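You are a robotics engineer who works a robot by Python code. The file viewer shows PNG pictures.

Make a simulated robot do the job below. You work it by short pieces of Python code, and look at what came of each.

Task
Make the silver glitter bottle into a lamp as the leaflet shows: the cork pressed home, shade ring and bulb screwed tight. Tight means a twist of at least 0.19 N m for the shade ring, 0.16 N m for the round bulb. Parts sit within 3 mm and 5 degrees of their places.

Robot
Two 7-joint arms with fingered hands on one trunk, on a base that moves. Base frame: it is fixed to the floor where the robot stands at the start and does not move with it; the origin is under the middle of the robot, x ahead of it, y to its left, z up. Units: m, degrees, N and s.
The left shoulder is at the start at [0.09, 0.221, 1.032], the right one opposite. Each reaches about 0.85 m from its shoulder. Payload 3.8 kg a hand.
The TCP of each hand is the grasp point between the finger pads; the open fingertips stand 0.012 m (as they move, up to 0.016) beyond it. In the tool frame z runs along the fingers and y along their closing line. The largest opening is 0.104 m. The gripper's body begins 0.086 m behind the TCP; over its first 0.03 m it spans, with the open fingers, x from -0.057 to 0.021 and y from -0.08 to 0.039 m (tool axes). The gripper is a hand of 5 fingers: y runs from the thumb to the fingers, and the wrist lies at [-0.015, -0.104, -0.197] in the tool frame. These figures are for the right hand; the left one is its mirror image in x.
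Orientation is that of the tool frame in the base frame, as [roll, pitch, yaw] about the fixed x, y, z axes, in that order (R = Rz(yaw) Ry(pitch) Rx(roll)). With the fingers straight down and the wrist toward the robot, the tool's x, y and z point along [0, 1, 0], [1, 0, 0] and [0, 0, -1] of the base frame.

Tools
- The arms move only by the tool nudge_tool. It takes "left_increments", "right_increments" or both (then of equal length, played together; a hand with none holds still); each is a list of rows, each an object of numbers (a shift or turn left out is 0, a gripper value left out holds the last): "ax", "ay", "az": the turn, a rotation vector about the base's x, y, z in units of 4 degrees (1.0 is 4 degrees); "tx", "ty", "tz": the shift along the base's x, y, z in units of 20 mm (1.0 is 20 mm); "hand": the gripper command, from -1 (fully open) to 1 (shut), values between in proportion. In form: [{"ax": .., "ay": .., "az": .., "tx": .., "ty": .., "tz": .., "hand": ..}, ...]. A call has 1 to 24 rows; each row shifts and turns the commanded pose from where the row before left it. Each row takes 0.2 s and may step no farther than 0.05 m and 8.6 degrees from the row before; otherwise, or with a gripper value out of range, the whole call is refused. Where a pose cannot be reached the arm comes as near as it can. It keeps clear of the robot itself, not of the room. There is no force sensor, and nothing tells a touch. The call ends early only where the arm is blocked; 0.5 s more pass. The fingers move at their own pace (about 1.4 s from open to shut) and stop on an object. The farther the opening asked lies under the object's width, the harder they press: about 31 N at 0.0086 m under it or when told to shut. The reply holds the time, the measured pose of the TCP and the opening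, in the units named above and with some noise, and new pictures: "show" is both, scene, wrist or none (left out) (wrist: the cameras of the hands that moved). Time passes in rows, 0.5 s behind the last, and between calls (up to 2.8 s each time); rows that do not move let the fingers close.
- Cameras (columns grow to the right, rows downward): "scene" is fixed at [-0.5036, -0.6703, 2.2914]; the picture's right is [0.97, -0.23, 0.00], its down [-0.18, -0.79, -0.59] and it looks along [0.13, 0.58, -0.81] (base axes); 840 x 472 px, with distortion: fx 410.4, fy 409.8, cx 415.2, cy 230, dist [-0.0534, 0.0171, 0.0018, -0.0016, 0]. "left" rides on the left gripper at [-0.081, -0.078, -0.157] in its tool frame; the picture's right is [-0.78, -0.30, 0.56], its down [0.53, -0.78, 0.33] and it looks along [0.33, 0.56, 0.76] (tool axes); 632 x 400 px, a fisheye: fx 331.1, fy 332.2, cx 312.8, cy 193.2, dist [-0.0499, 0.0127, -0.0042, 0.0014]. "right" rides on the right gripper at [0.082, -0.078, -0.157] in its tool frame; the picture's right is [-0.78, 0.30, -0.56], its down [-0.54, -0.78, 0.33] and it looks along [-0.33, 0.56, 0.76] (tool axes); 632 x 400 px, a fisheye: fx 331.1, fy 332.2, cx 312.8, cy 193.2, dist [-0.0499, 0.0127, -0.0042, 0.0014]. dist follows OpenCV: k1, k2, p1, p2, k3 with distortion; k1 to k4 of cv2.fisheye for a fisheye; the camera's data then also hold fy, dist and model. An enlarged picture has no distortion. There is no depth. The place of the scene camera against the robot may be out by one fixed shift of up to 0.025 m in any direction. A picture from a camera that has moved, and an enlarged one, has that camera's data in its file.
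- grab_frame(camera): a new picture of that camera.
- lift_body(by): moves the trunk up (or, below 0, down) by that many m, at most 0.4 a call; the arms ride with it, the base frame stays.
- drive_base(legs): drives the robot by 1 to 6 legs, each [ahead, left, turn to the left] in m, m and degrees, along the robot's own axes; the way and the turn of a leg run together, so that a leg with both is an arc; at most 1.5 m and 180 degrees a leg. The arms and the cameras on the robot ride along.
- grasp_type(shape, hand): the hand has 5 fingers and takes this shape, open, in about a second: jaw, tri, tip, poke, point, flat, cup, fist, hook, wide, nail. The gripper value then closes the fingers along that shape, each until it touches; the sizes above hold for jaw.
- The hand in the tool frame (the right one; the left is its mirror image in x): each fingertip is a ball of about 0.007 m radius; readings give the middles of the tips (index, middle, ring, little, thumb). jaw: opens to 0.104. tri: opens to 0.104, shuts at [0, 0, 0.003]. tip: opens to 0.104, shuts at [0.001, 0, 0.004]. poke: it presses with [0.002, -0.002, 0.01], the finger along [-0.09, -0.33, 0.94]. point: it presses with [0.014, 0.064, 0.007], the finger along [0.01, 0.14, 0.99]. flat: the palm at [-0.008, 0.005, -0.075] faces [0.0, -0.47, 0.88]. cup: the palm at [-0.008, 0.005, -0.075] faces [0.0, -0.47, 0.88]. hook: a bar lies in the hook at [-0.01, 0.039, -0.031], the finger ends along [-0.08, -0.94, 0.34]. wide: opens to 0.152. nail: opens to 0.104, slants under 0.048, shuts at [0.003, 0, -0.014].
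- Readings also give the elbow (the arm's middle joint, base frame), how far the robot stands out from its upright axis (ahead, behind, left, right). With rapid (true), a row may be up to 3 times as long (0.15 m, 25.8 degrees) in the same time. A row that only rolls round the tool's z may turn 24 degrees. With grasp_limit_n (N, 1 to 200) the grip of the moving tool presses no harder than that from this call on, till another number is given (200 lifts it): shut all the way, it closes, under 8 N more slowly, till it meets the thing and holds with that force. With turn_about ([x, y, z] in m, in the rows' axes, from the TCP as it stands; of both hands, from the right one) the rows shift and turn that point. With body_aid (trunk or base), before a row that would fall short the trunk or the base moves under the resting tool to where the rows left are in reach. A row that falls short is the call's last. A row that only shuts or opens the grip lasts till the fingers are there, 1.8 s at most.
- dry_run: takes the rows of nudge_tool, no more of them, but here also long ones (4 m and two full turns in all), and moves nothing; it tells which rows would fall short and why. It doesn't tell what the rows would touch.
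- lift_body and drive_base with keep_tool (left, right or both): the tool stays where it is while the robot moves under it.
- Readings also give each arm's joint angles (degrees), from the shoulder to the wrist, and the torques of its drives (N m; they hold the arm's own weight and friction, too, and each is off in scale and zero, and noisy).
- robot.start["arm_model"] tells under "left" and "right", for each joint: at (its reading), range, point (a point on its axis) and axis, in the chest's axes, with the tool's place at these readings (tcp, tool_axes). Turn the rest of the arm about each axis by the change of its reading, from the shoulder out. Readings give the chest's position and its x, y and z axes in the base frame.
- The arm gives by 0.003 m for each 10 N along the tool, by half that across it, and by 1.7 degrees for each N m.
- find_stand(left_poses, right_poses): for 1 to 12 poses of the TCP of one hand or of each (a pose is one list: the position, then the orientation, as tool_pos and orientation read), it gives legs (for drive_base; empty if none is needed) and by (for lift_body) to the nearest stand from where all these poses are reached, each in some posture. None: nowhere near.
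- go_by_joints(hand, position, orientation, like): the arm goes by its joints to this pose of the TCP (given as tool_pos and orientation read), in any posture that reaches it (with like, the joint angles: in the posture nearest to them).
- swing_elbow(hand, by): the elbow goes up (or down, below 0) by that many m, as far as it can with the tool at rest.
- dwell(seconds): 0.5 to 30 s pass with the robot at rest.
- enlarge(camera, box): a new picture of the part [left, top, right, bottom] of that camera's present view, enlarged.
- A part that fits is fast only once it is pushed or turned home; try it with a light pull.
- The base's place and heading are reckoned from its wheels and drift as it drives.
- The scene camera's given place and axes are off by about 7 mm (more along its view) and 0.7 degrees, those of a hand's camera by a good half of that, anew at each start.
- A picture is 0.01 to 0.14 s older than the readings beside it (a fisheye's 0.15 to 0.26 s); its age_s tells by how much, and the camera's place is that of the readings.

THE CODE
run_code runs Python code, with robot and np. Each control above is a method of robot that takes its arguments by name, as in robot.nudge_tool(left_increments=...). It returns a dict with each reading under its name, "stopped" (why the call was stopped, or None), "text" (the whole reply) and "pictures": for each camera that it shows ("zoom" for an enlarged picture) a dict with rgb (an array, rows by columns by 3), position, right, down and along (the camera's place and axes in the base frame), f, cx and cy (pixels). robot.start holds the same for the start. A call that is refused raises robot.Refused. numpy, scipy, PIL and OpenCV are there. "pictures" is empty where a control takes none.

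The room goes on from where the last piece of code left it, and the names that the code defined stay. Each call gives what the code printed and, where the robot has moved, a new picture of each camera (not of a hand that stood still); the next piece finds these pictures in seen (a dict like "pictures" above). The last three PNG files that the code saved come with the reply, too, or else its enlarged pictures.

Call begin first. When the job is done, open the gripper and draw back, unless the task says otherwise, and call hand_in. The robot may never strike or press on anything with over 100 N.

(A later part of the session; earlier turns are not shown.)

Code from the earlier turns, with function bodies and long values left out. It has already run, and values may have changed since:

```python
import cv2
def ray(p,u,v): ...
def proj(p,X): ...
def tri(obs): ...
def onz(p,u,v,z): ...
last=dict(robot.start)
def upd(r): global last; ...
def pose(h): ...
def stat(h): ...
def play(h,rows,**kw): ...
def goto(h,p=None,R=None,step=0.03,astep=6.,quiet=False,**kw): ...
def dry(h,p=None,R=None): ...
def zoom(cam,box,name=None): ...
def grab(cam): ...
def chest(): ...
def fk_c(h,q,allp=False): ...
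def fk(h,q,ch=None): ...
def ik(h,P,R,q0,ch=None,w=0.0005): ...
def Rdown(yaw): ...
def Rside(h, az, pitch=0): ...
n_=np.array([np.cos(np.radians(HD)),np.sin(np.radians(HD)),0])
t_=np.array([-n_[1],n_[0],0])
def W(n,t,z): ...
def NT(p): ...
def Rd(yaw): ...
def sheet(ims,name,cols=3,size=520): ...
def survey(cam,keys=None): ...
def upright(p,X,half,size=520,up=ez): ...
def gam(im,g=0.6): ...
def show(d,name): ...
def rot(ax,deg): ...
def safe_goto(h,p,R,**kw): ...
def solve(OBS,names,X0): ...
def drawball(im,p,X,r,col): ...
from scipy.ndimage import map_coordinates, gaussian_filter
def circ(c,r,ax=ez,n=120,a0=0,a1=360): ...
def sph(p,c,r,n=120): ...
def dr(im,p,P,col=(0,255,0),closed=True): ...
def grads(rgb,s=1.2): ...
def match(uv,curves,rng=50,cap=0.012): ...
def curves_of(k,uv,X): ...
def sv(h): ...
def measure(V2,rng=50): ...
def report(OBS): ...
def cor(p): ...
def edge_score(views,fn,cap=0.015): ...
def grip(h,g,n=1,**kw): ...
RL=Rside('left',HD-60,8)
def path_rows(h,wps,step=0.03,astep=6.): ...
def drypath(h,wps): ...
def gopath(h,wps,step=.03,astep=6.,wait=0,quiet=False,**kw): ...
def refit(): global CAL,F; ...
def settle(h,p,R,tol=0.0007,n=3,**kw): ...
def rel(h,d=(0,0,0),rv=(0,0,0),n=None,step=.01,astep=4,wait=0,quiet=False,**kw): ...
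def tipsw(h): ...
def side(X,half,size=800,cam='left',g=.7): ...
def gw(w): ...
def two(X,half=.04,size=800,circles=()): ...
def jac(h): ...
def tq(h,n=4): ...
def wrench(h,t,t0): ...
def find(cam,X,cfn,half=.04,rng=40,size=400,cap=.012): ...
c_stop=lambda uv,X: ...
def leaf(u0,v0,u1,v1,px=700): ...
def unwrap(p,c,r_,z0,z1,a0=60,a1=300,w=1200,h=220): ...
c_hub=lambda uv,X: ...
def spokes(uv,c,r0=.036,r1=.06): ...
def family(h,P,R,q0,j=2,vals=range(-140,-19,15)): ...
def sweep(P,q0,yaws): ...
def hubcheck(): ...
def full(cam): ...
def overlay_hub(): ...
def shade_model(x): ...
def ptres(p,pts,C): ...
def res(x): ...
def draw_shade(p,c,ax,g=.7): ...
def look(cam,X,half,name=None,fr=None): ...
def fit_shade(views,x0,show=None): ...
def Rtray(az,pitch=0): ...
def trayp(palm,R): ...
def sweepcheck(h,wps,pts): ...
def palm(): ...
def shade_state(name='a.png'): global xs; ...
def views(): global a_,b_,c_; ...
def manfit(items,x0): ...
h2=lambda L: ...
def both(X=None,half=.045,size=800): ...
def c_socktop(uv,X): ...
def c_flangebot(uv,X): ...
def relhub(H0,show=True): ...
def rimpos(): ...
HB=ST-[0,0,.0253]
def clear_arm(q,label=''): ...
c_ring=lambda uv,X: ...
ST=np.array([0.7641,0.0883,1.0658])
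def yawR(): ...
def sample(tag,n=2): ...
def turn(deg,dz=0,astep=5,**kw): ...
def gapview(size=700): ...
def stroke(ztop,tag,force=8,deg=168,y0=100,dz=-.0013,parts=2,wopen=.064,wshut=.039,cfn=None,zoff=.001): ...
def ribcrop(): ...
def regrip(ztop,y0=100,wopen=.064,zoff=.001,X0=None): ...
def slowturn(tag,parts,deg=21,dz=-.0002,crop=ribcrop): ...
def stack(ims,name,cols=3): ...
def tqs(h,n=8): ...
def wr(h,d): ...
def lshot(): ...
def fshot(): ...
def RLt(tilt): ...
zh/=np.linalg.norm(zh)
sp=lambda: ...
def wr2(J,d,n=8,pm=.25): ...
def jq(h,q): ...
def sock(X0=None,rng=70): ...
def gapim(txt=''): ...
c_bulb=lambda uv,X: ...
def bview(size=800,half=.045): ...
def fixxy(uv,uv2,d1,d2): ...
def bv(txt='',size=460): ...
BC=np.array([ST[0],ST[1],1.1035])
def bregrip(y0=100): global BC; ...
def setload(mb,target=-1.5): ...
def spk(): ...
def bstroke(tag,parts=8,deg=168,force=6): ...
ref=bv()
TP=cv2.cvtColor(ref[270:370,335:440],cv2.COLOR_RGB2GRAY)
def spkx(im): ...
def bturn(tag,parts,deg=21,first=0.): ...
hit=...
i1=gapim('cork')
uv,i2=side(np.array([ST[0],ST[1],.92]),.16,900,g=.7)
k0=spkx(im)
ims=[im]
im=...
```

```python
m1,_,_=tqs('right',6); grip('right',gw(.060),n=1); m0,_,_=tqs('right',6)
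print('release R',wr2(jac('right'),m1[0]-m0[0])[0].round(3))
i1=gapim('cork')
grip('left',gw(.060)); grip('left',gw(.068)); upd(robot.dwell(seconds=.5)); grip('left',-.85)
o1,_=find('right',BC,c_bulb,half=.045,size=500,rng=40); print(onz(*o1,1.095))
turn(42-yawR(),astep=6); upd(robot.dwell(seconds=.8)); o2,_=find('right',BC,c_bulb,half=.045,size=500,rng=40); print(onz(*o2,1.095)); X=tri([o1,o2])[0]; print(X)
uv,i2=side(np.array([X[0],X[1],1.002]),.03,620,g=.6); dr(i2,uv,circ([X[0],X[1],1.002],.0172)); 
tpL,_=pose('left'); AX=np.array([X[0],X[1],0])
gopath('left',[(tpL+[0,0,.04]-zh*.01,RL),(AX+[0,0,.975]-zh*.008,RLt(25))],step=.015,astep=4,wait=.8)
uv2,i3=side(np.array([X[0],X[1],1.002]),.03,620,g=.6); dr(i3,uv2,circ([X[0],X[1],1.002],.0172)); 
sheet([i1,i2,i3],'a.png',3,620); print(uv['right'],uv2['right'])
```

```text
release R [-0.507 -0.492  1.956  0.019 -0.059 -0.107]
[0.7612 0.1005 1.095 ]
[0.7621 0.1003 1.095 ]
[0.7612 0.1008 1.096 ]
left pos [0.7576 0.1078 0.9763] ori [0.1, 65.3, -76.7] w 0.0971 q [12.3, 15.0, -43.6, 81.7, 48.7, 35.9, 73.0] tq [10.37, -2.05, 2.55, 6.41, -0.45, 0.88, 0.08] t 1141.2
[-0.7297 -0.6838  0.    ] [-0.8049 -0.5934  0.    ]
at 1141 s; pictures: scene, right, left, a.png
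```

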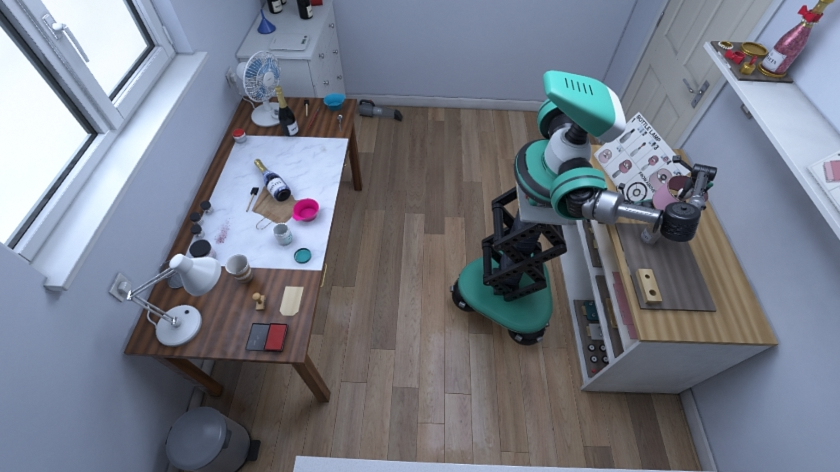

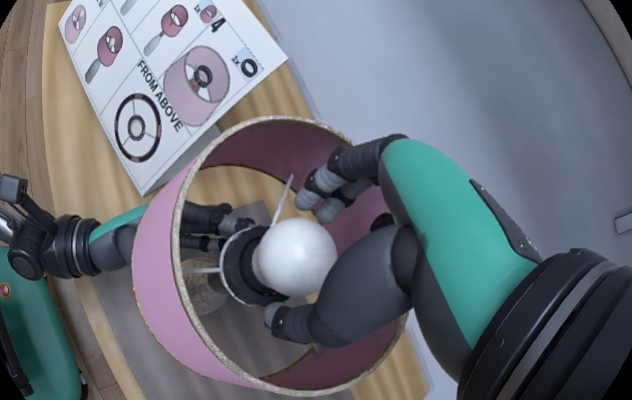

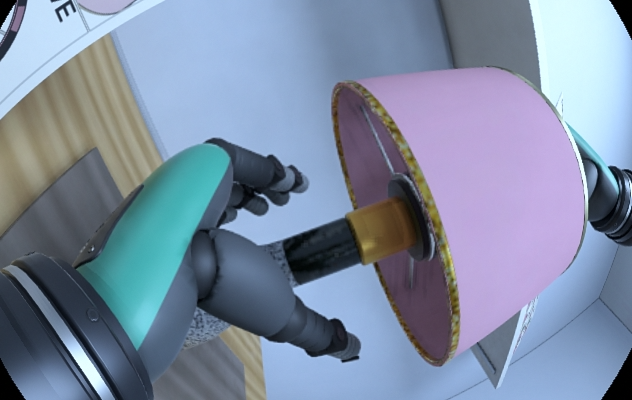

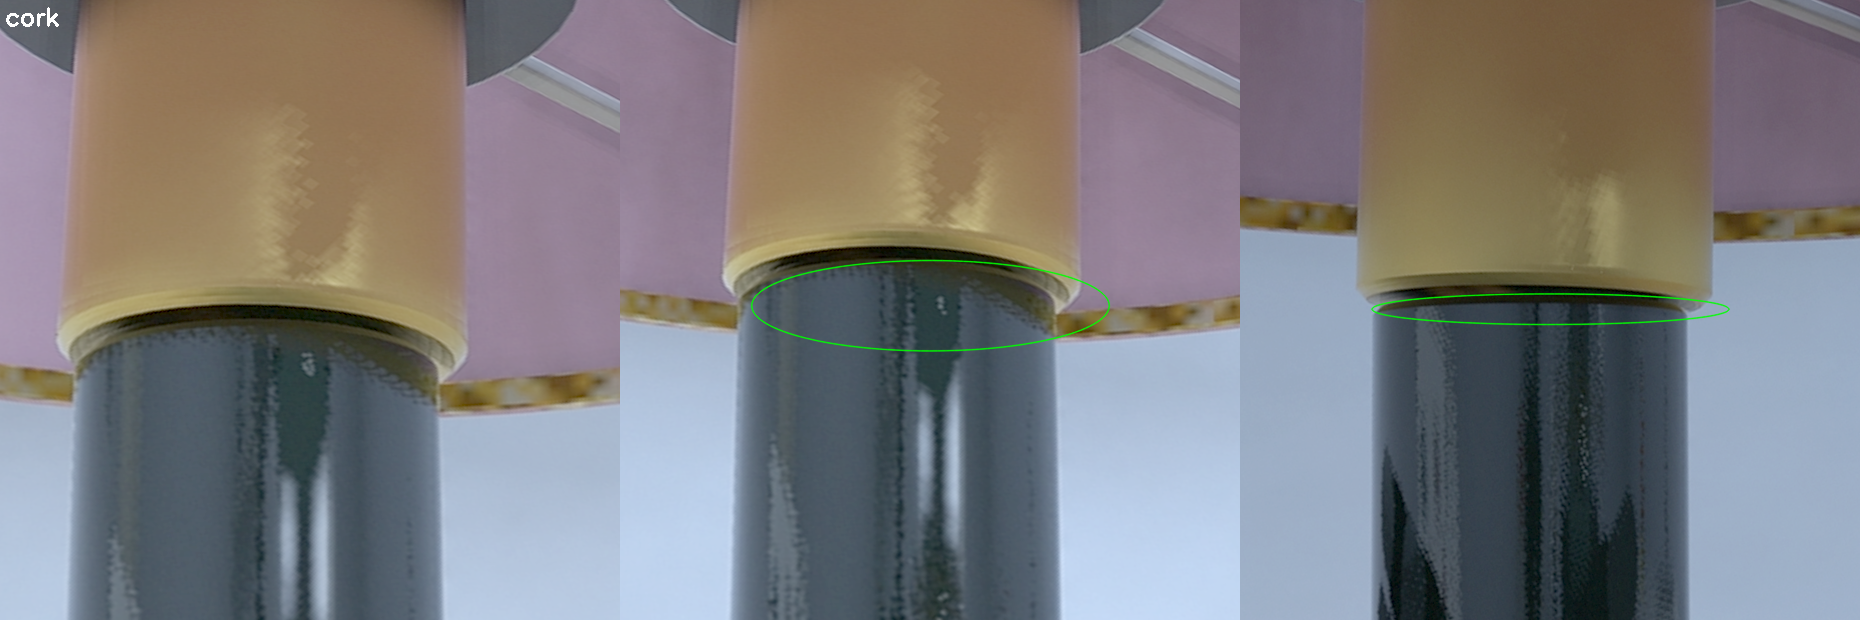

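```python
AX=np.array([.7622,.1028,0]); tgt=AX+[-.0012,.002,1.015]
grip('left',gw(.056),grasp_limit_n=10)
gopath('left',[(tgt-[0,0,.025],RLt(25)),(tgt,RLt(25))],step=.008,astep=4,wait=.8)
e=tgt-pose('left')[0]; print(e)
if np.linalg.norm(e)>.0012: rel('left',e*.8,n=2,wait=.8)
BC=X.copy(); tp=pose('right')[0]; rel('right',BC+[0,0,.0035]-tp,n=2,quiet=True)
turn(36-yawR(),0,astep=3); BL=[tqs('right',5)]
for i in range(7): turn(-3,0,astep=3); BL.append(tqs('right',5))
turn(27,0,astep=6); turn(-6,0,astep=3); upd(robot.dwell(seconds=.7))
o2,im1=find('right',BC,c_bulb,half=.06,size=800,rng=30); X2=onz(*o2,BC[2]); print(X2-pose('right')[0], pose('left')[0]-AX)
uv,im=side(AX+[0,0,1.005],.06,800,g=.6); dr(im,uv,circ(AX+[0,0,1.002],.0172))
sheet([im1,im],'a.png',2,800)
```

```text
left pos [0.7619 0.1036 1.0149] ori [-0.2, 64.8, -76.3] w 0.0566 q [10.4, 13.8, -39.4, 88.9, 51.4, 29.3, 67.5] tq [9.93, -1.87, 1.86, 6.62, -0.42, 0.81, 0.01] t 1145.3
[-0.0009  0.0012  0.0001]
left pos [0.7611 0.1065 1.0154] ori [-0.2, 64.8, -76.3] w 0.0566 q [10.2, 14.0, -39.3, 89.2, 51.4, 29.3, 67.5] tq [9.89, -3.02, 1.96, 6.99, -0.42, 0.79, 0.09] t 1146.7
[-0.0017  0.0019 -0.0031] [-0.0009  0.0024  1.0151]
at 1176 s; pictures: scene, right, left, a.png
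```

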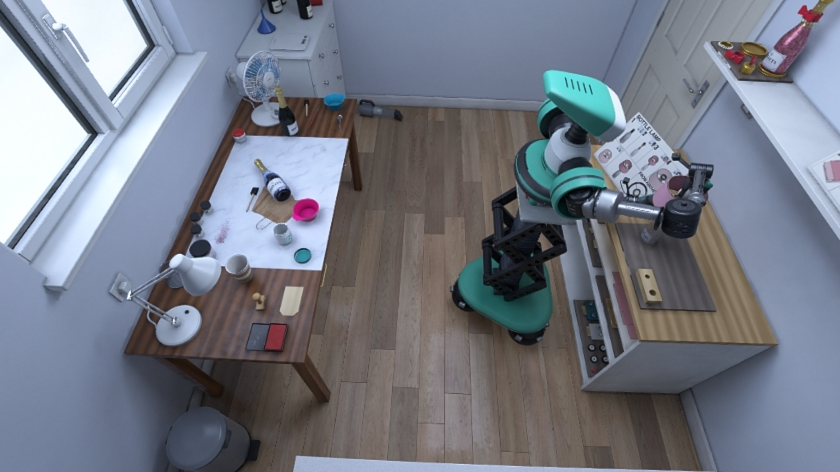

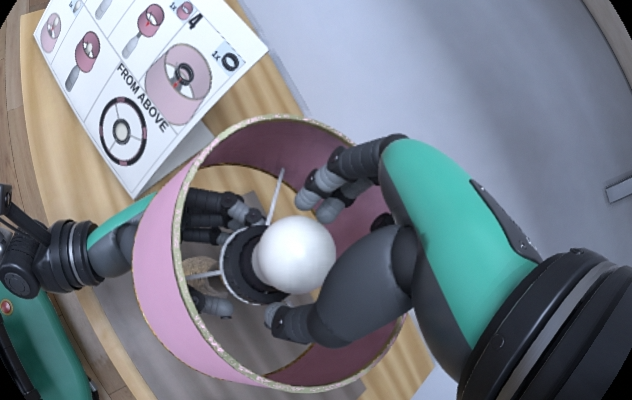

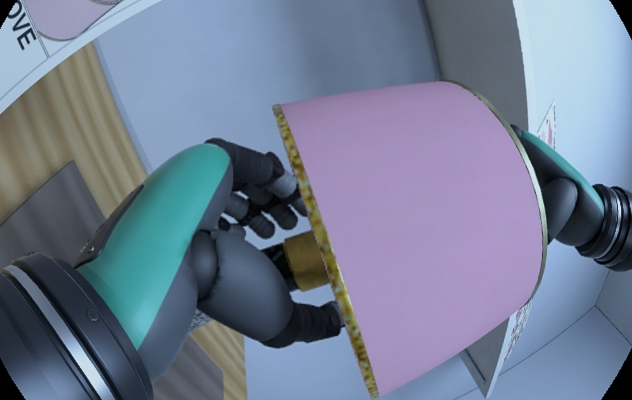

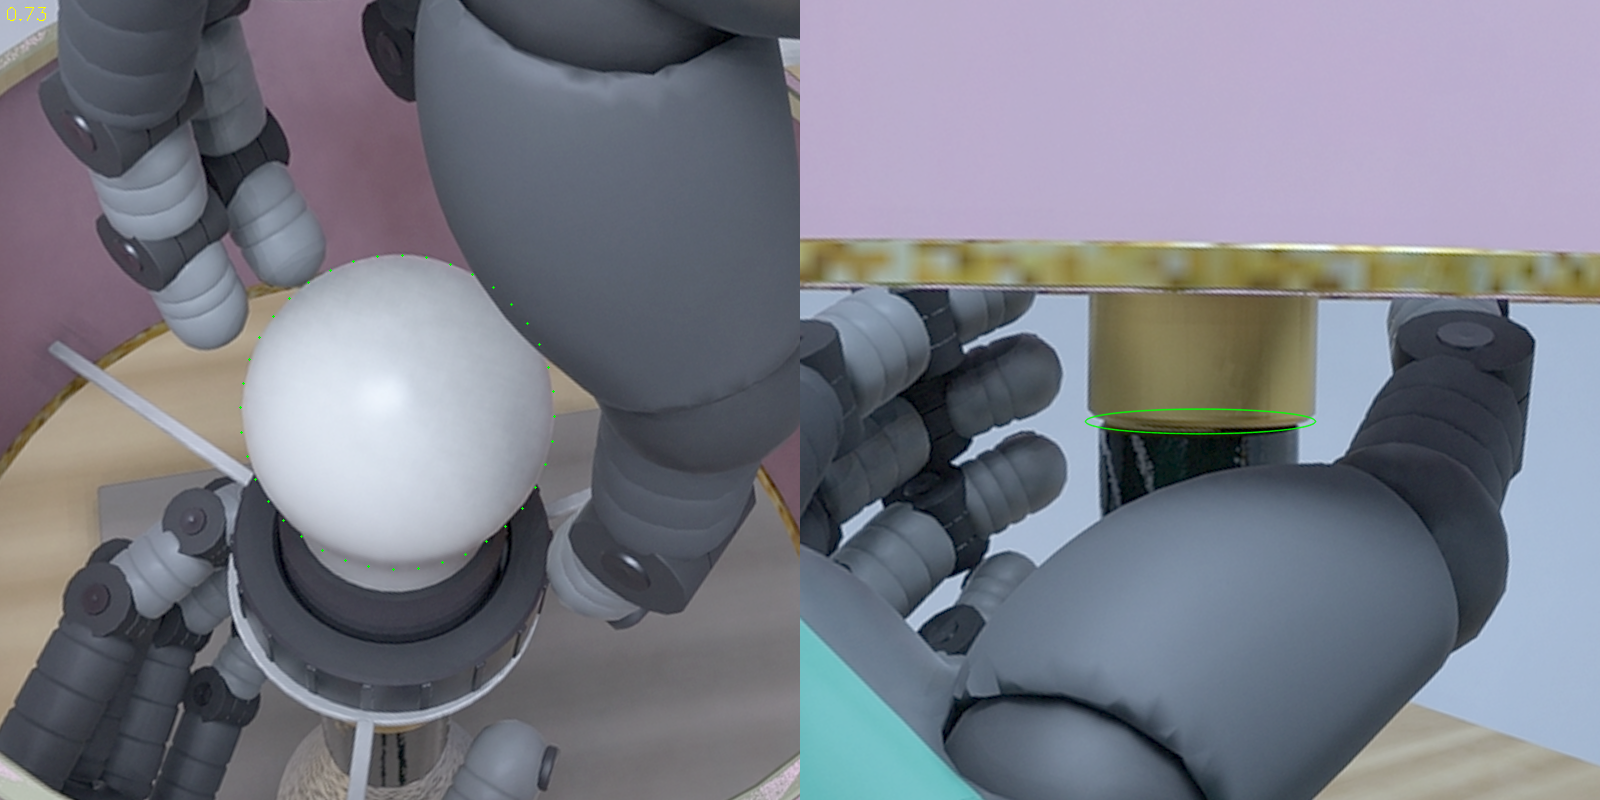

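```python
rel('right',[-.0013,.0016,0],n=2,quiet=True)
grip('right',gw(.036),grasp_limit_n=5,n=2)
grip('left',gw(.028),grasp_limit_n=5,n=2)
grip('right',gw(.032),grasp_limit_n=11,n=2)
grip('left',gw(.018),grasp_limit_n=20,n=2); upd(robot.dwell(seconds=.6))
def bcrop():
    p=zoom('right',[205,190,345,320]); return cv2.resize(cv2.rotate(gam(p['rgb'],.7),cv2.ROTATE_90_COUNTERCLOCKWISE),(600,600))
m,s,y=tqs('right',4); print('gripped',round(y,1),round(BL[0][2],1),wr2(jac('right'),m[0]-BL[0][0][0])[0].round(2),last['right_width'],last['left_width'])
ims=[bcrop()]
for i in range(7):
    turn(-3,-.0002,astep=3); m,s,y=tqs('right',5); w=wr2(jac('right'),m[0]-BL[i+1][0][0])[0]; wl=wr2(jac('left'),m[1]-BL[i+1][0][1])[0]
    print(round(y,1),round(BL[i+1][2],1),w.round(2),'L',wl.round(2),last['right_width'],last['left_width'])
    ims.append(bcrop())
    if w[5]<-.29 or last['left_width']<.02 or last['right_width']<.035: break
sheet(ims,'a.png',4,460)
```

```text
gripped 36.1 36.1 [-0.84 -1.05  1.49  0.03 -0.02 -0.01] 0.0408 0.026
33.4 33.3 [-2.78 -0.72  2.15 -0.   -0.26 -0.16] L [ 1.36  1.89  1.47  0.26  0.19 -0.12] 0.0405 0.0256
30.5 30.3 [-1.21 -0.29  1.9  -0.03  0.13 -0.18] L [ 2.72  0.71 -0.35 -0.25 -0.23 -0.04] 0.0411 0.0256
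27.5 27.2 [-0.68 -0.36  1.58 -0.05 -0.09 -0.26] L [1.2  0.88 1.15 0.08 0.14 0.24] 0.0409 0.0256
24.5 24.1 [-1.68 -0.78  1.59 -0.12 -0.18 -0.35] L [ 1.2   0.25 -0.9  -0.21 -0.04  0.33] 0.0399 0.0256
at 1197 s; pictures: scene, right, left, a.png
```

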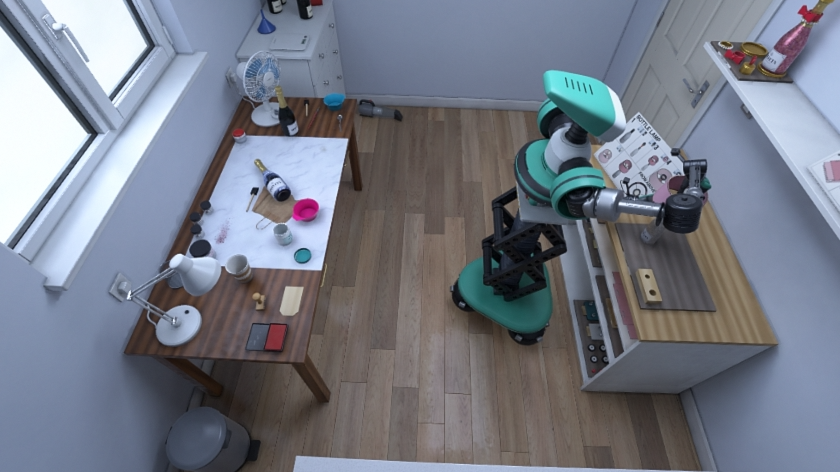

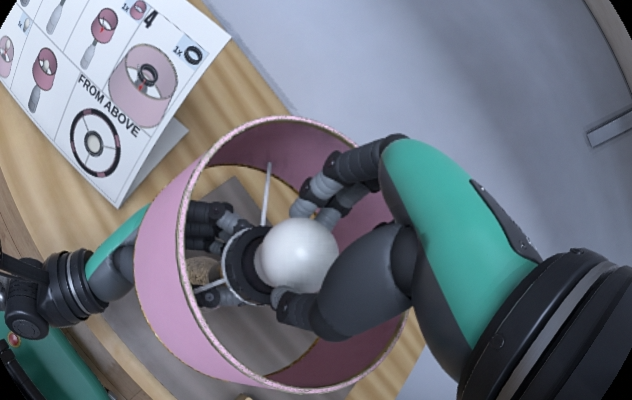

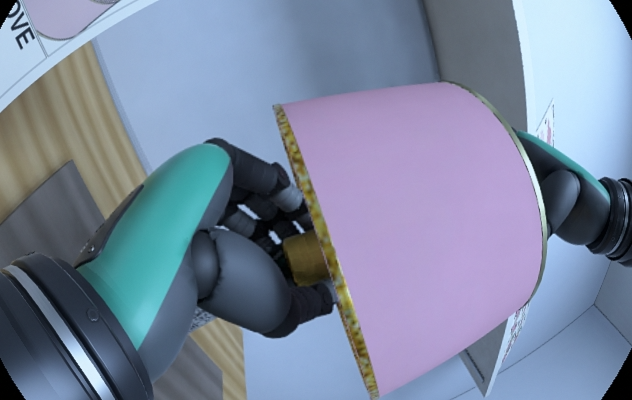

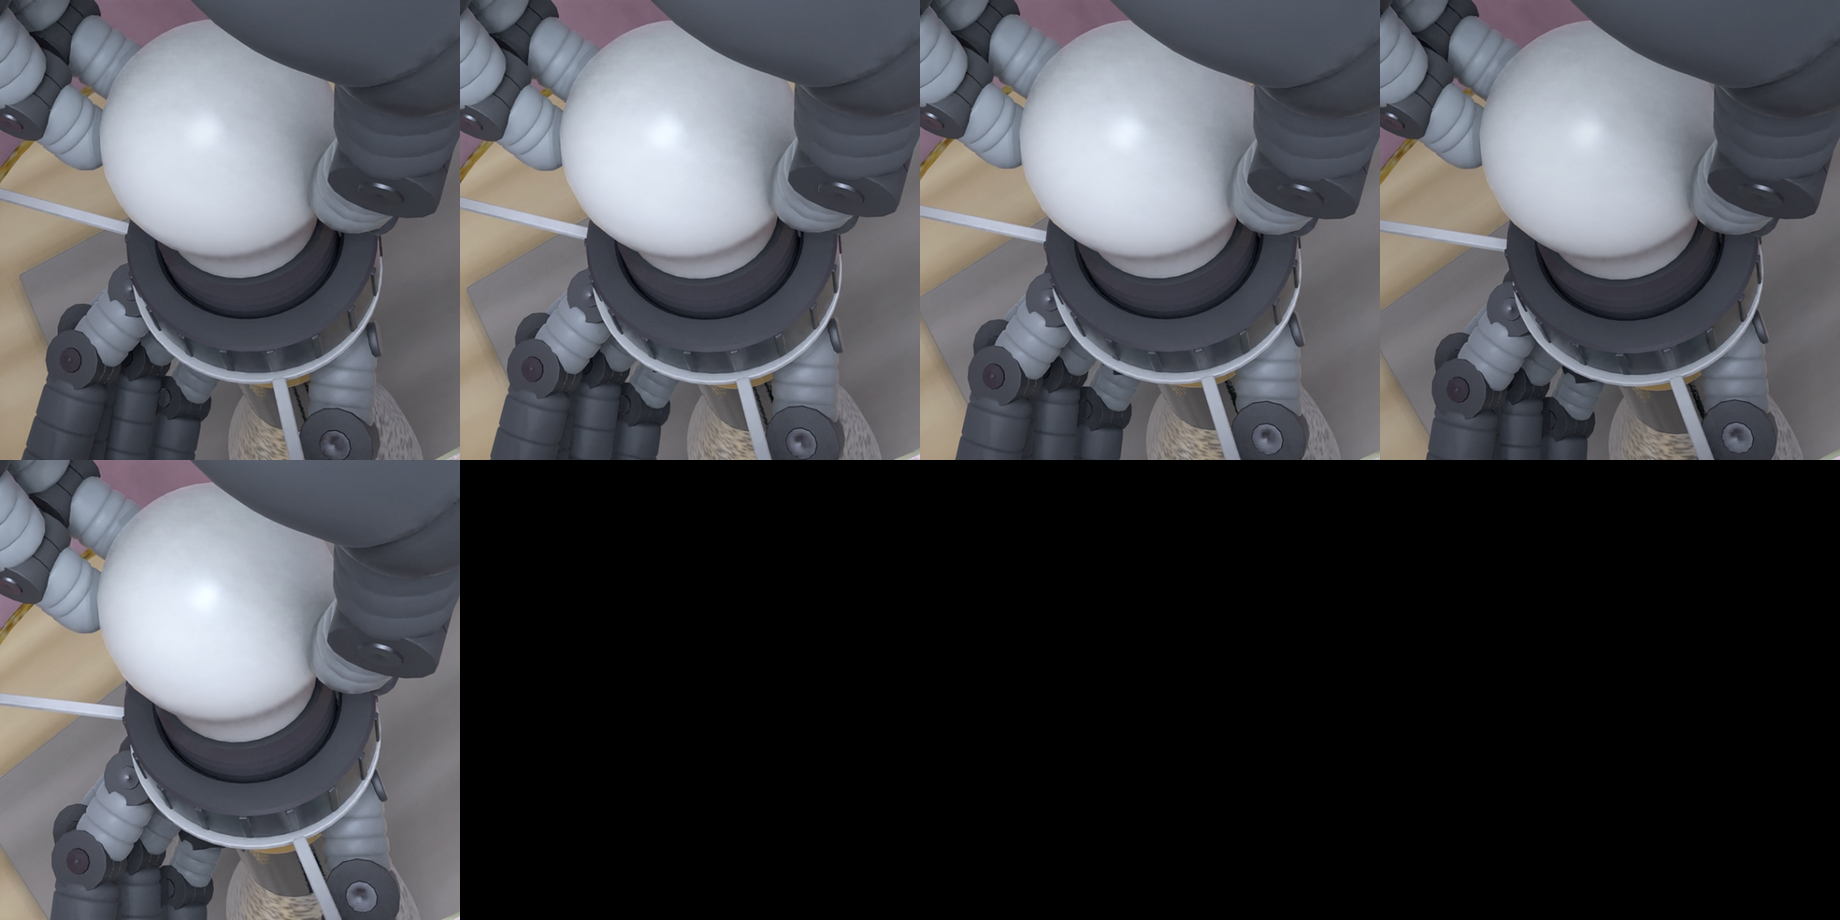

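```python
m1,s1,y1=tqs('right',8); print('hold',wr2(jac('right'),m1[0]-BL[4][0][0])[0].round(3))
grip('right',gw(.060),n=1); m0,s0,y0_=tqs('right',8)
print((m1-m0).round(3))
print('release R',wr2(jac('right'),m1[0]-m0[0])[0].round(3),'L',wr2(jac('left'),m1[1]-m0[1])[0].round(3),'yaw',y0_-y1,last['left_width'])
grip('left',gw(.030),n=2); grip('left',gw(.056),n=1); upd(robot.dwell(seconds=.8))
o2,im1=find('right',BC,c_bulb,half=.06,size=800,rng=30); X=onz(*o2,BC[2]); print(X)
rel('left',np.array([0,0,-.03])-zh*.01,n=4,quiet=True); grip('left',-.85)
PB=AX+[.0012,-.0025,.8575]
gopath('left',[(AX+[0,0,.9]-zh*.008,RL),(PB,RL)],step=.015,astep=4,wait=.8)
ST[:2]=AX[:2]
sheet([im1,gapim('cork')],'a.png',2,800)
```

```text
hold [-1.811 -0.296  1.317 -0.085 -0.099 -0.33 ]
[[ 0.423  0.454  0.247 -0.109  0.099 -0.263  0.194]
 [ 0.45   0.71   0.752 -0.33   0.23   0.121  0.046]]
release R [-1.495 -0.364  1.336 -0.047 -0.036 -0.296] L [ 1.709  0.912 -0.118  0.011  0.01  -0.066] yaw -0.3126745335454686 0.0256
[0.7617 0.1023 1.096 ]
left pos [0.7634 0.099  0.8594] ori [178.8, 81.9, 102.4] w 0.0942 q [3.2, 5.5, -27.2, 81.5, 47.1, 5.3, 43.5] tq [9.36, -3.31, 0.77, 7.1, -0.15, 0.81, 0.03] t 1214.6
at 1215 s; pictures: scene, right, left, a.png
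```

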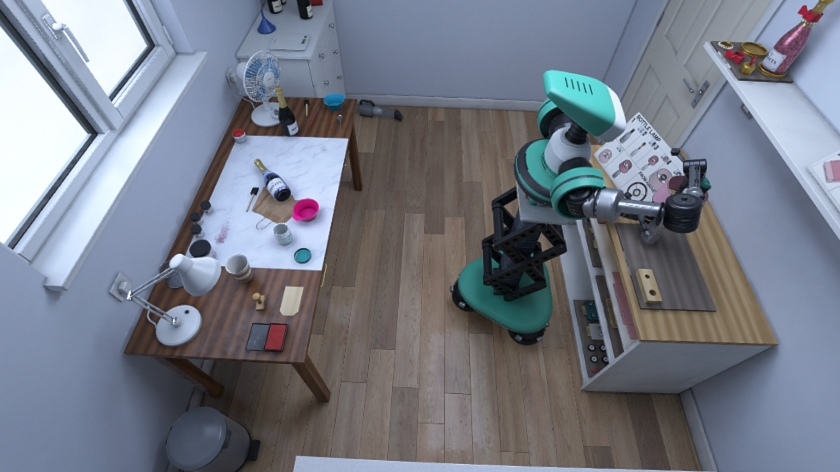

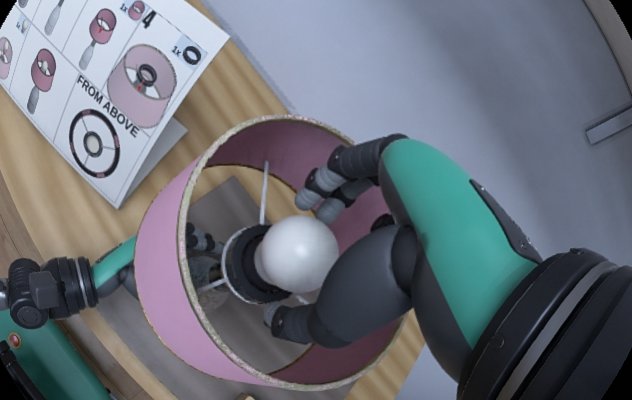

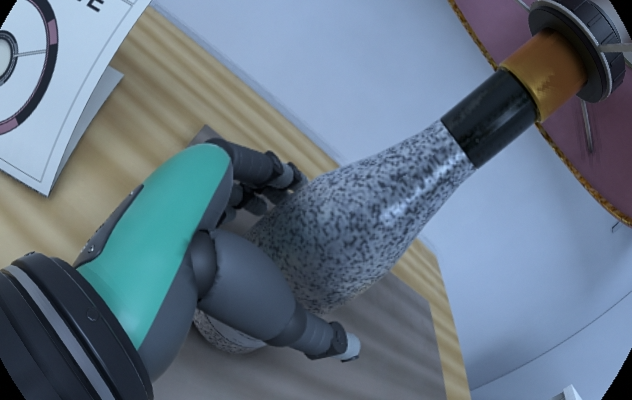

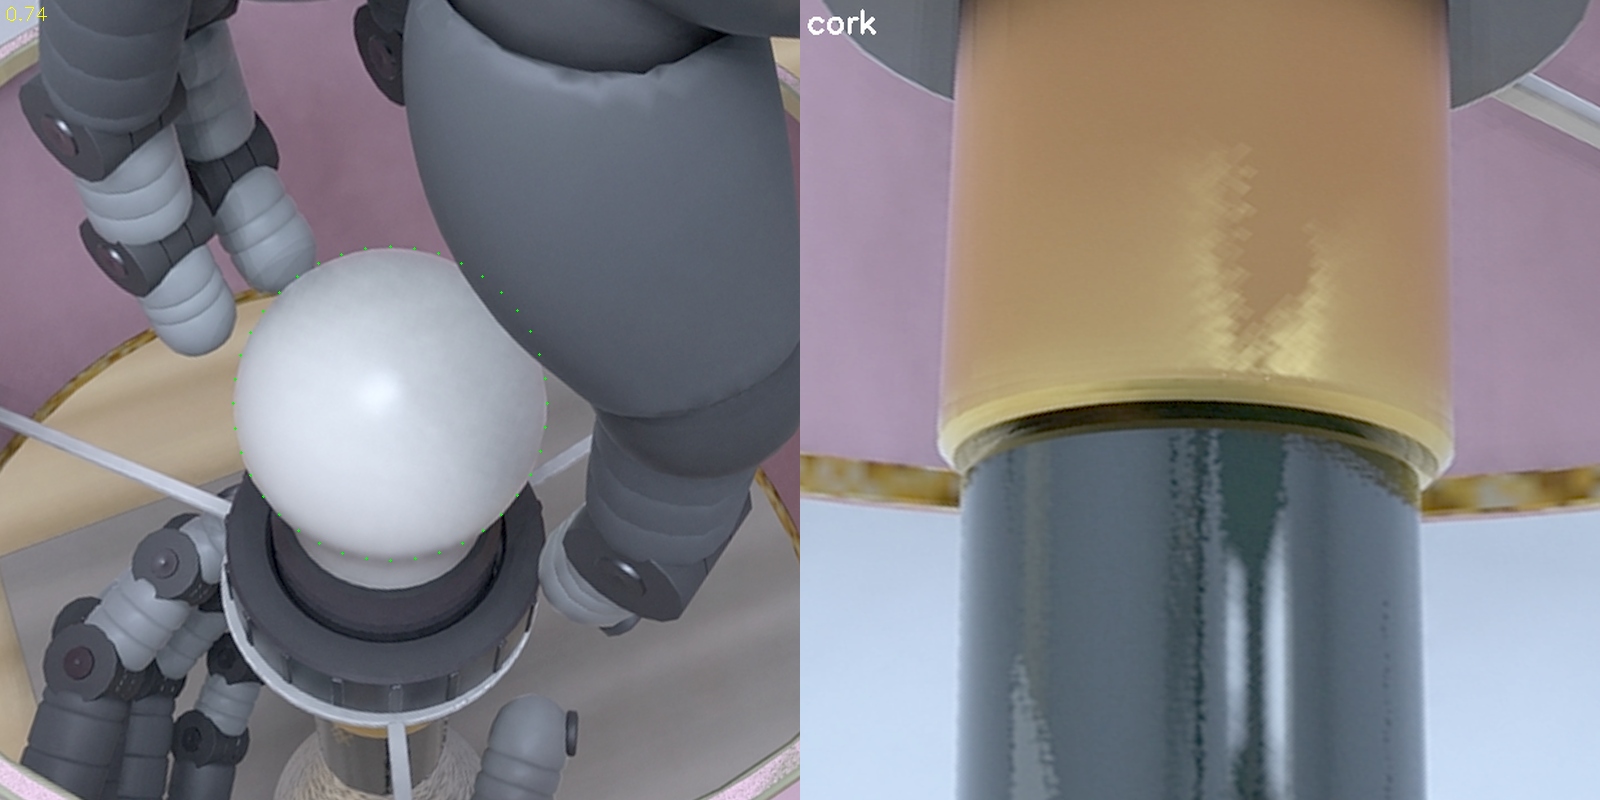

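```python
rel('left',[0,.001,-.0018],n=2,quiet=True)
grip('left',gw(.072)); grip('left',gw(.052),grasp_limit_n=6,n=2); grip('left',1,grasp_limit_n=18,n=2); upd(robot.dwell(seconds=.6)); stat('left')
def edges(uv,z0,z1,r,n=30):
    g=uv['rgb'].astype(float); out=[]
    for z_ in np.linspace(z0,z1,n):
        row=[]
        for sg in (-1,1):
            s=np.linspace(r-.005,r+.005,201); P=np.array([ST[0],ST[1],z_])+np.outer(sg*s,uv['right']); q=proj(uv,P)
            v=np.stack([map_coordinates(g[...,c],[q[:,1],q[:,0]],order=1) for c in range(3)],1)
            d=np.linalg.norm(np.gradient(gaussian_filter(v,(2.5,0)),axis=0),axis=1); k=np.argmax(d[8:-8])+8; row.append(sg*s[k])
        out.append([z_,np.mean(row),row[1]-row[0]])
    o=np.array(out); ok=np.abs(o[:,2]-np.median(o[:,2]))<.0004; return np.polyfit(o[ok,0]-1.002,o[ok,1],1),ok.mean()
def lean():
    uv,im=side(np.array([ST[0],ST[1],.997]),.04,900,g=.6)
    a,ka=edges(uv,1.007,1.028,.0172); b,kb=edges(uv,.966,.996,.0153)
    return 'lean %.2f deg, offset %.2f mm, neck %.2f deg (%.1f %.1f)'%(np.degrees(a[0]-b[0]),(a[1]-b[1])*1e3,np.degrees(b[0]),ka,kb)
print(lean())
BC=np.array([.7617,.1023,1.096]); bregrip(y0=80); print(BC)
rel('right',[.0008,.0012,.010],n=3,wait=.6); grip('right',gw(.050),n=1)
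mb,_,_=tqs('right',4); ims=[gapim('free')]
grip('right',gw(.026),grasp_limit_n=14,n=2); m,_,_=tqs('right',3); print('gripped',pose('right')[0],wr2(jac('right'),m[0]-mb[0])[0].round(2),last['right_width'],lean()); ims.append(gapim('grip'))
cz=0
for i in range(4):
    rel('right',[0,0,-.003],n=2,quiet=True); cz-=.003; m,s,y=tqs('right',3); w=wr2(jac('right'),m[0]-mb[0])[0]; print(pose('right')[0],w.round(2),last['right_width'],lean()); ims.append(gapim('%.0f N'%-w[2]))
    if w[2]<-15: break
sheet(ims,'a.png',3,620)
```

```text
left pos [0.7628 0.098  0.8548] ori [177.2, 81.7, 100.9] w 0.0589 q [3.5, 6.0, -27.8, 81.0, 47.2, 6.1, 43.9] tq [9.13, -1.96, 1.24, 6.97, 0.04, 0.93, 0.14] t 1219.0
lean 0.62 deg, offset 0.20 mm, neck -0.13 deg (0.9 1.0)
bulb [0.7632 0.1013 1.0931] [0.0001, 0.0001] tcp [0.7611 0.1014 1.1006]
[0.7632 0.1013 1.0931]
right pos [0.7618 0.1026 1.104 ] ori [-179.9, 0.0, 153.6] w 0.0591 q [103.0, 32.1, -96.1, 81.4, 119.6, -59.7, -36.6] tq [12.88, -0.19, 8.82, -0.66, 0.34, 0.84, -0.04] t 1225.4
gripped [0.7622 0.1035 1.1053] [ 1.08 -0.25 -1.8  -0.06  0.31  0.18] 0.0351 lean -1.10 deg, offset 0.38 mm, neck -0.16 deg (0.7 1.0)
[0.7623 0.1037 1.1049] [ 1.01 -0.08 -6.68 -0.08  0.31  0.2 ] 0.0353 lean -0.87 deg, offset 0.25 mm, neck -0.12 deg (0.7 1.0)
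[0.7629 0.1037 1.1042] [ 0.48 -0.43 -9.57 -0.1   0.24  0.22] 0.0358 lean -0.77 deg, offset 0.06 mm, neck -0.14 deg (0.7 1.0)
[0.7628 0.1039 1.1038] [  0.43  -1.03 -13.9   -0.06   0.35   0.3 ] 0.0363 lean -0.41 deg, offset -0.10 mm, neck -0.20 deg (0.8 1.0)
[0.7624 0.1038 1.1038] [  1.94  -0.2  -16.94  -0.12   0.52   0.41] 0.0369 lean -0.77 deg, offset -0.05 mm, neck -0.16 deg (0.9 1.0)
at 1240 s; pictures: scene, right, left, a.png
```

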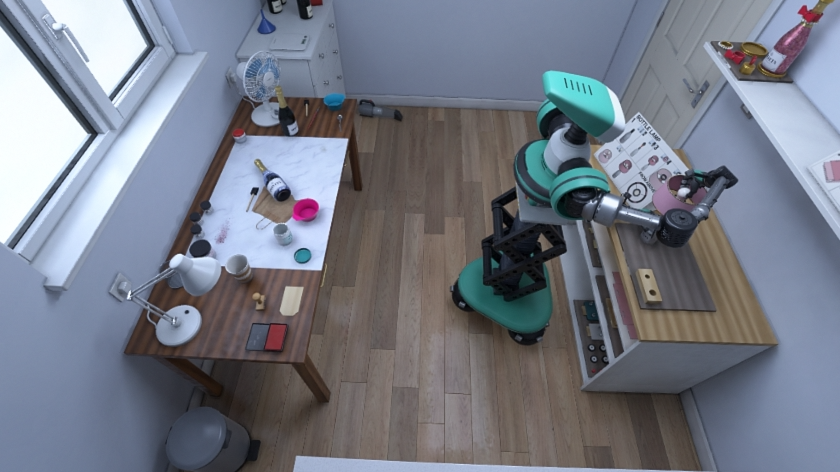

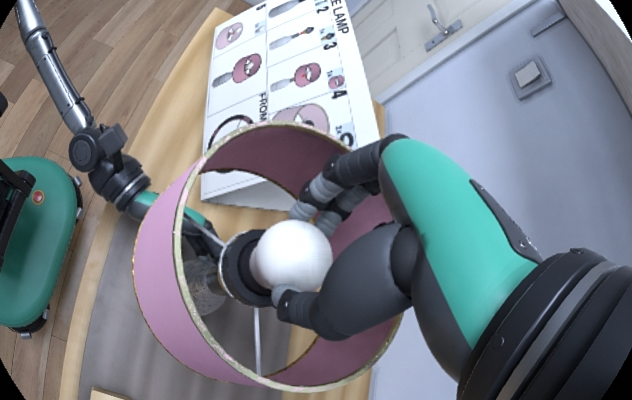

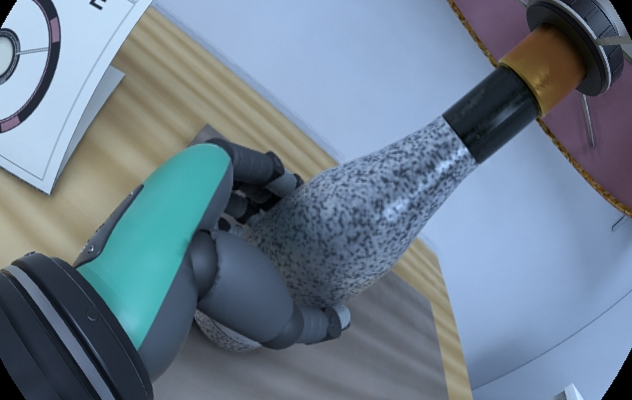

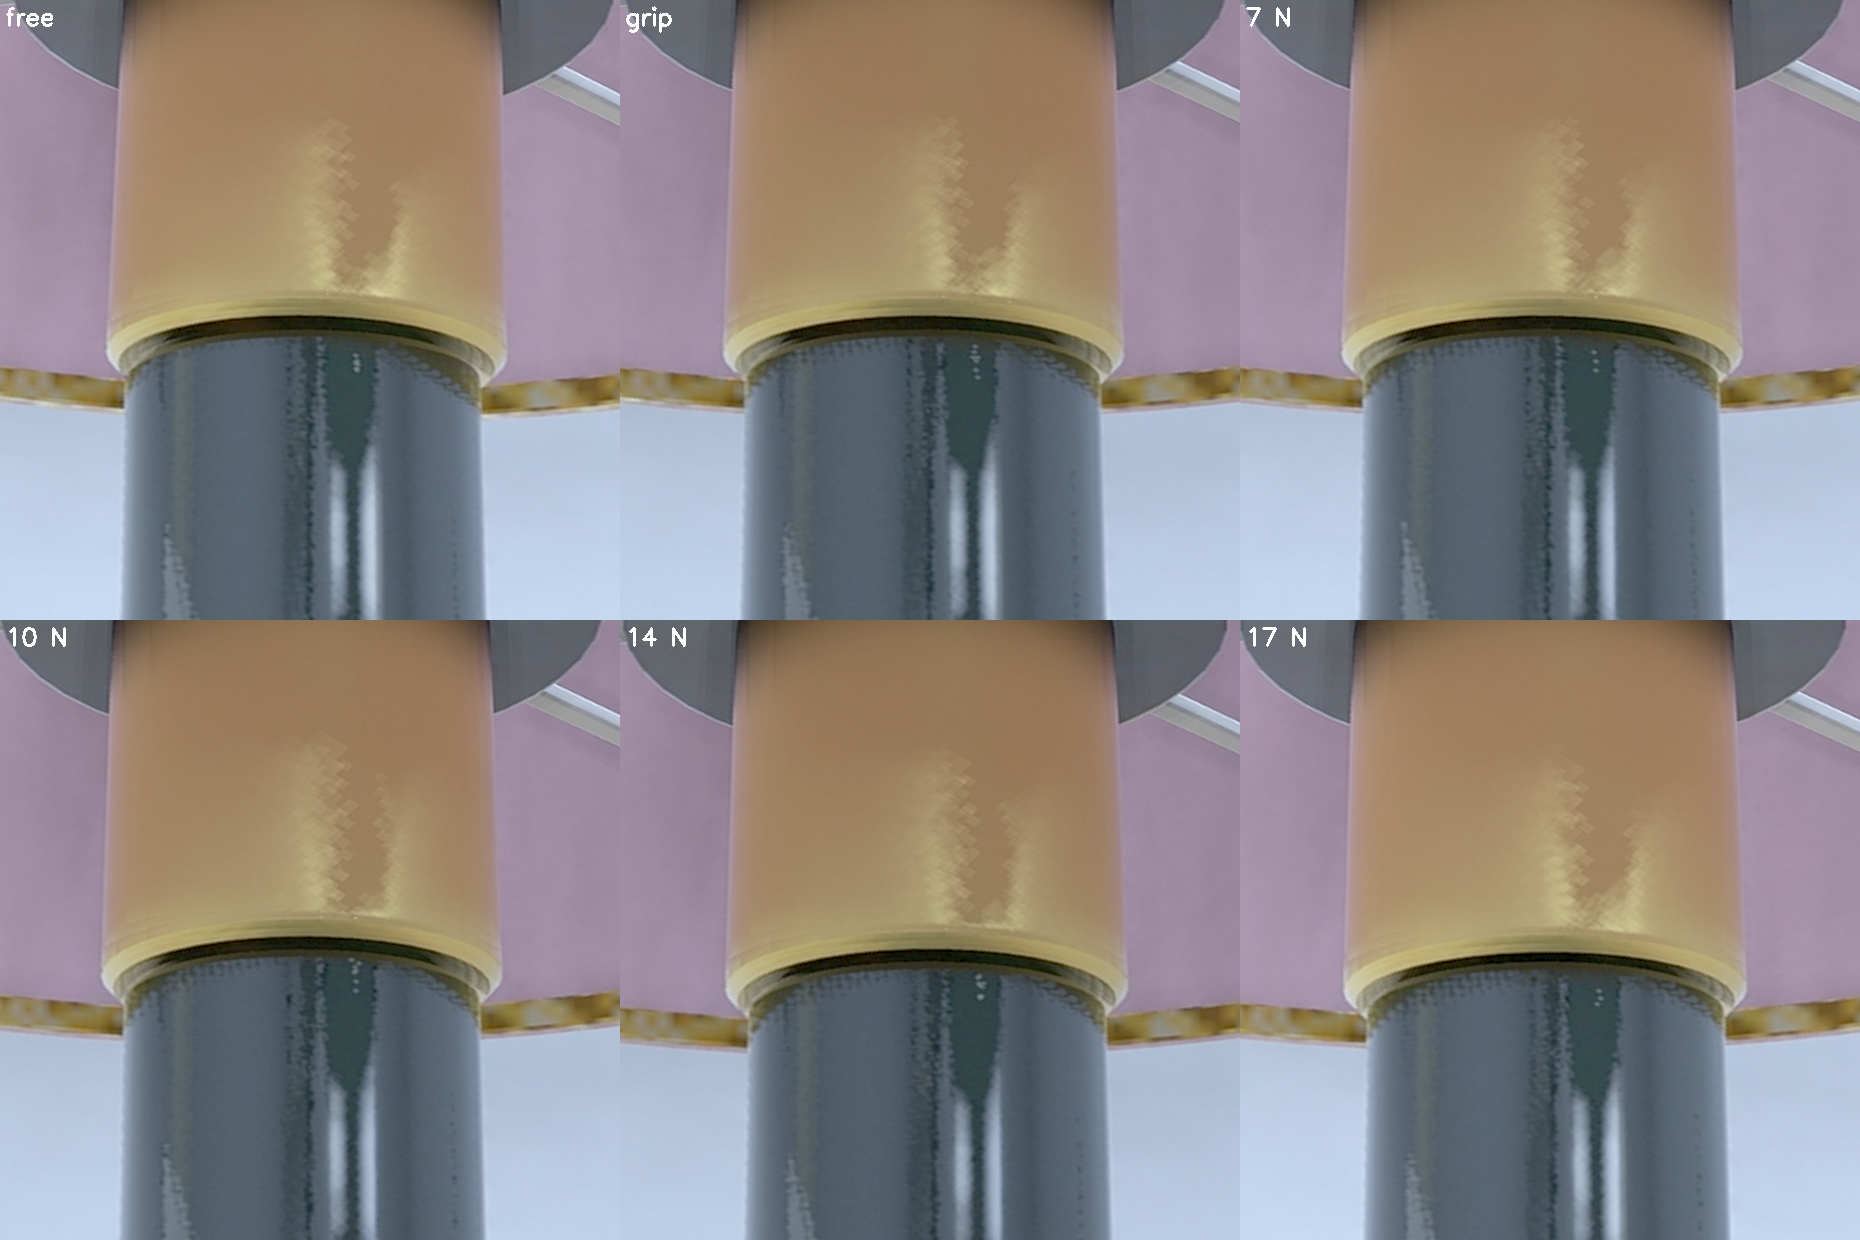

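```python
rel('right',[-.0018,.0008,0],n=2,quiet=True); upd(robot.dwell(seconds=.8)); print(lean()); ims=[gapim('shift')]
def spL():
    uv=cor(look('left',HB,.06)); g=uv['rgb'].astype(float); g=g[...,1]/(g[...,0]+g[...,2]+1)
    A=np.arange(0,120,.5); v=[]
    for a_ in A:
        s=0
        for k in range(3):
            D=np.cos(np.radians(a_+120*k))*n_+np.sin(np.radians(a_+120*k))*t_
            if D@(uv['position']-HB)>.06: continue
            q=proj(uv,HB-[0,0,.001]+np.outer(np.linspace(.04,.07,20),D)); s+=map_coordinates(g,[q[:,1],q[:,0]],order=1,cval=.42).mean()-.42
        v.append(s)
    return A[np.argmax(gaussian_filter(np.array(v),2,mode='wrap'))]
HB[:2]=ST[:2]; print('spokes',spL(),spk())
for i in range(4):
    r=turn(-20,0,astep=4); s=sample('c',2); print(round(s['yaw'],1),s['p'],s['tR'].round(2),s['w'],lean(),'spokes',spL(),spk()); ims.append(gapim('%d'%s['yaw']))
    if r['stopped']: break
sheet(ims,'a.png',3,620)
```

```text
lean -0.30 deg, offset 0.02 mm, neck -0.21 deg (0.9 1.0)
spokes 88.5 44.5
60.2 [0.7601 0.105  1.1035] [ 5.9  -0.74  0.05 -0.71 -0.66 -1.1  -0.08] 0.0368 lean -0.38 deg, offset -0.29 mm, neck -0.11 deg (0.5 1.0) spokes 89.5 41.0
40.4 [0.7601 0.1074 1.1035] [ 5.44 -1.39 -0.41 -0.54 -0.16 -1.77 -0.05] 0.0367 lean -0.12 deg, offset 0.04 mm, neck -0.05 deg (0.9 1.0) spokes 88.5 19.0
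20.6 [0.7621 0.1071 1.1027] [ 4.21 -1.29 -1.23 -0.41  0.23 -1.71 -0.03] 0.037 lean 0.08 deg, offset 0.09 mm, neck -0.04 deg (0.7 1.0) spokes 90.0 0.0
0.5 [0.7613 0.1057 1.1029] [ 4.72 -0.88 -0.79 -0.33  0.61 -1.27 -0.01] 0.037 lean 0.42 deg, offset 0.14 mm, neck 0.18 deg (1.0 1.0) spokes 88.5 101.0
at 1251 s; pictures: scene, right, a.png
```

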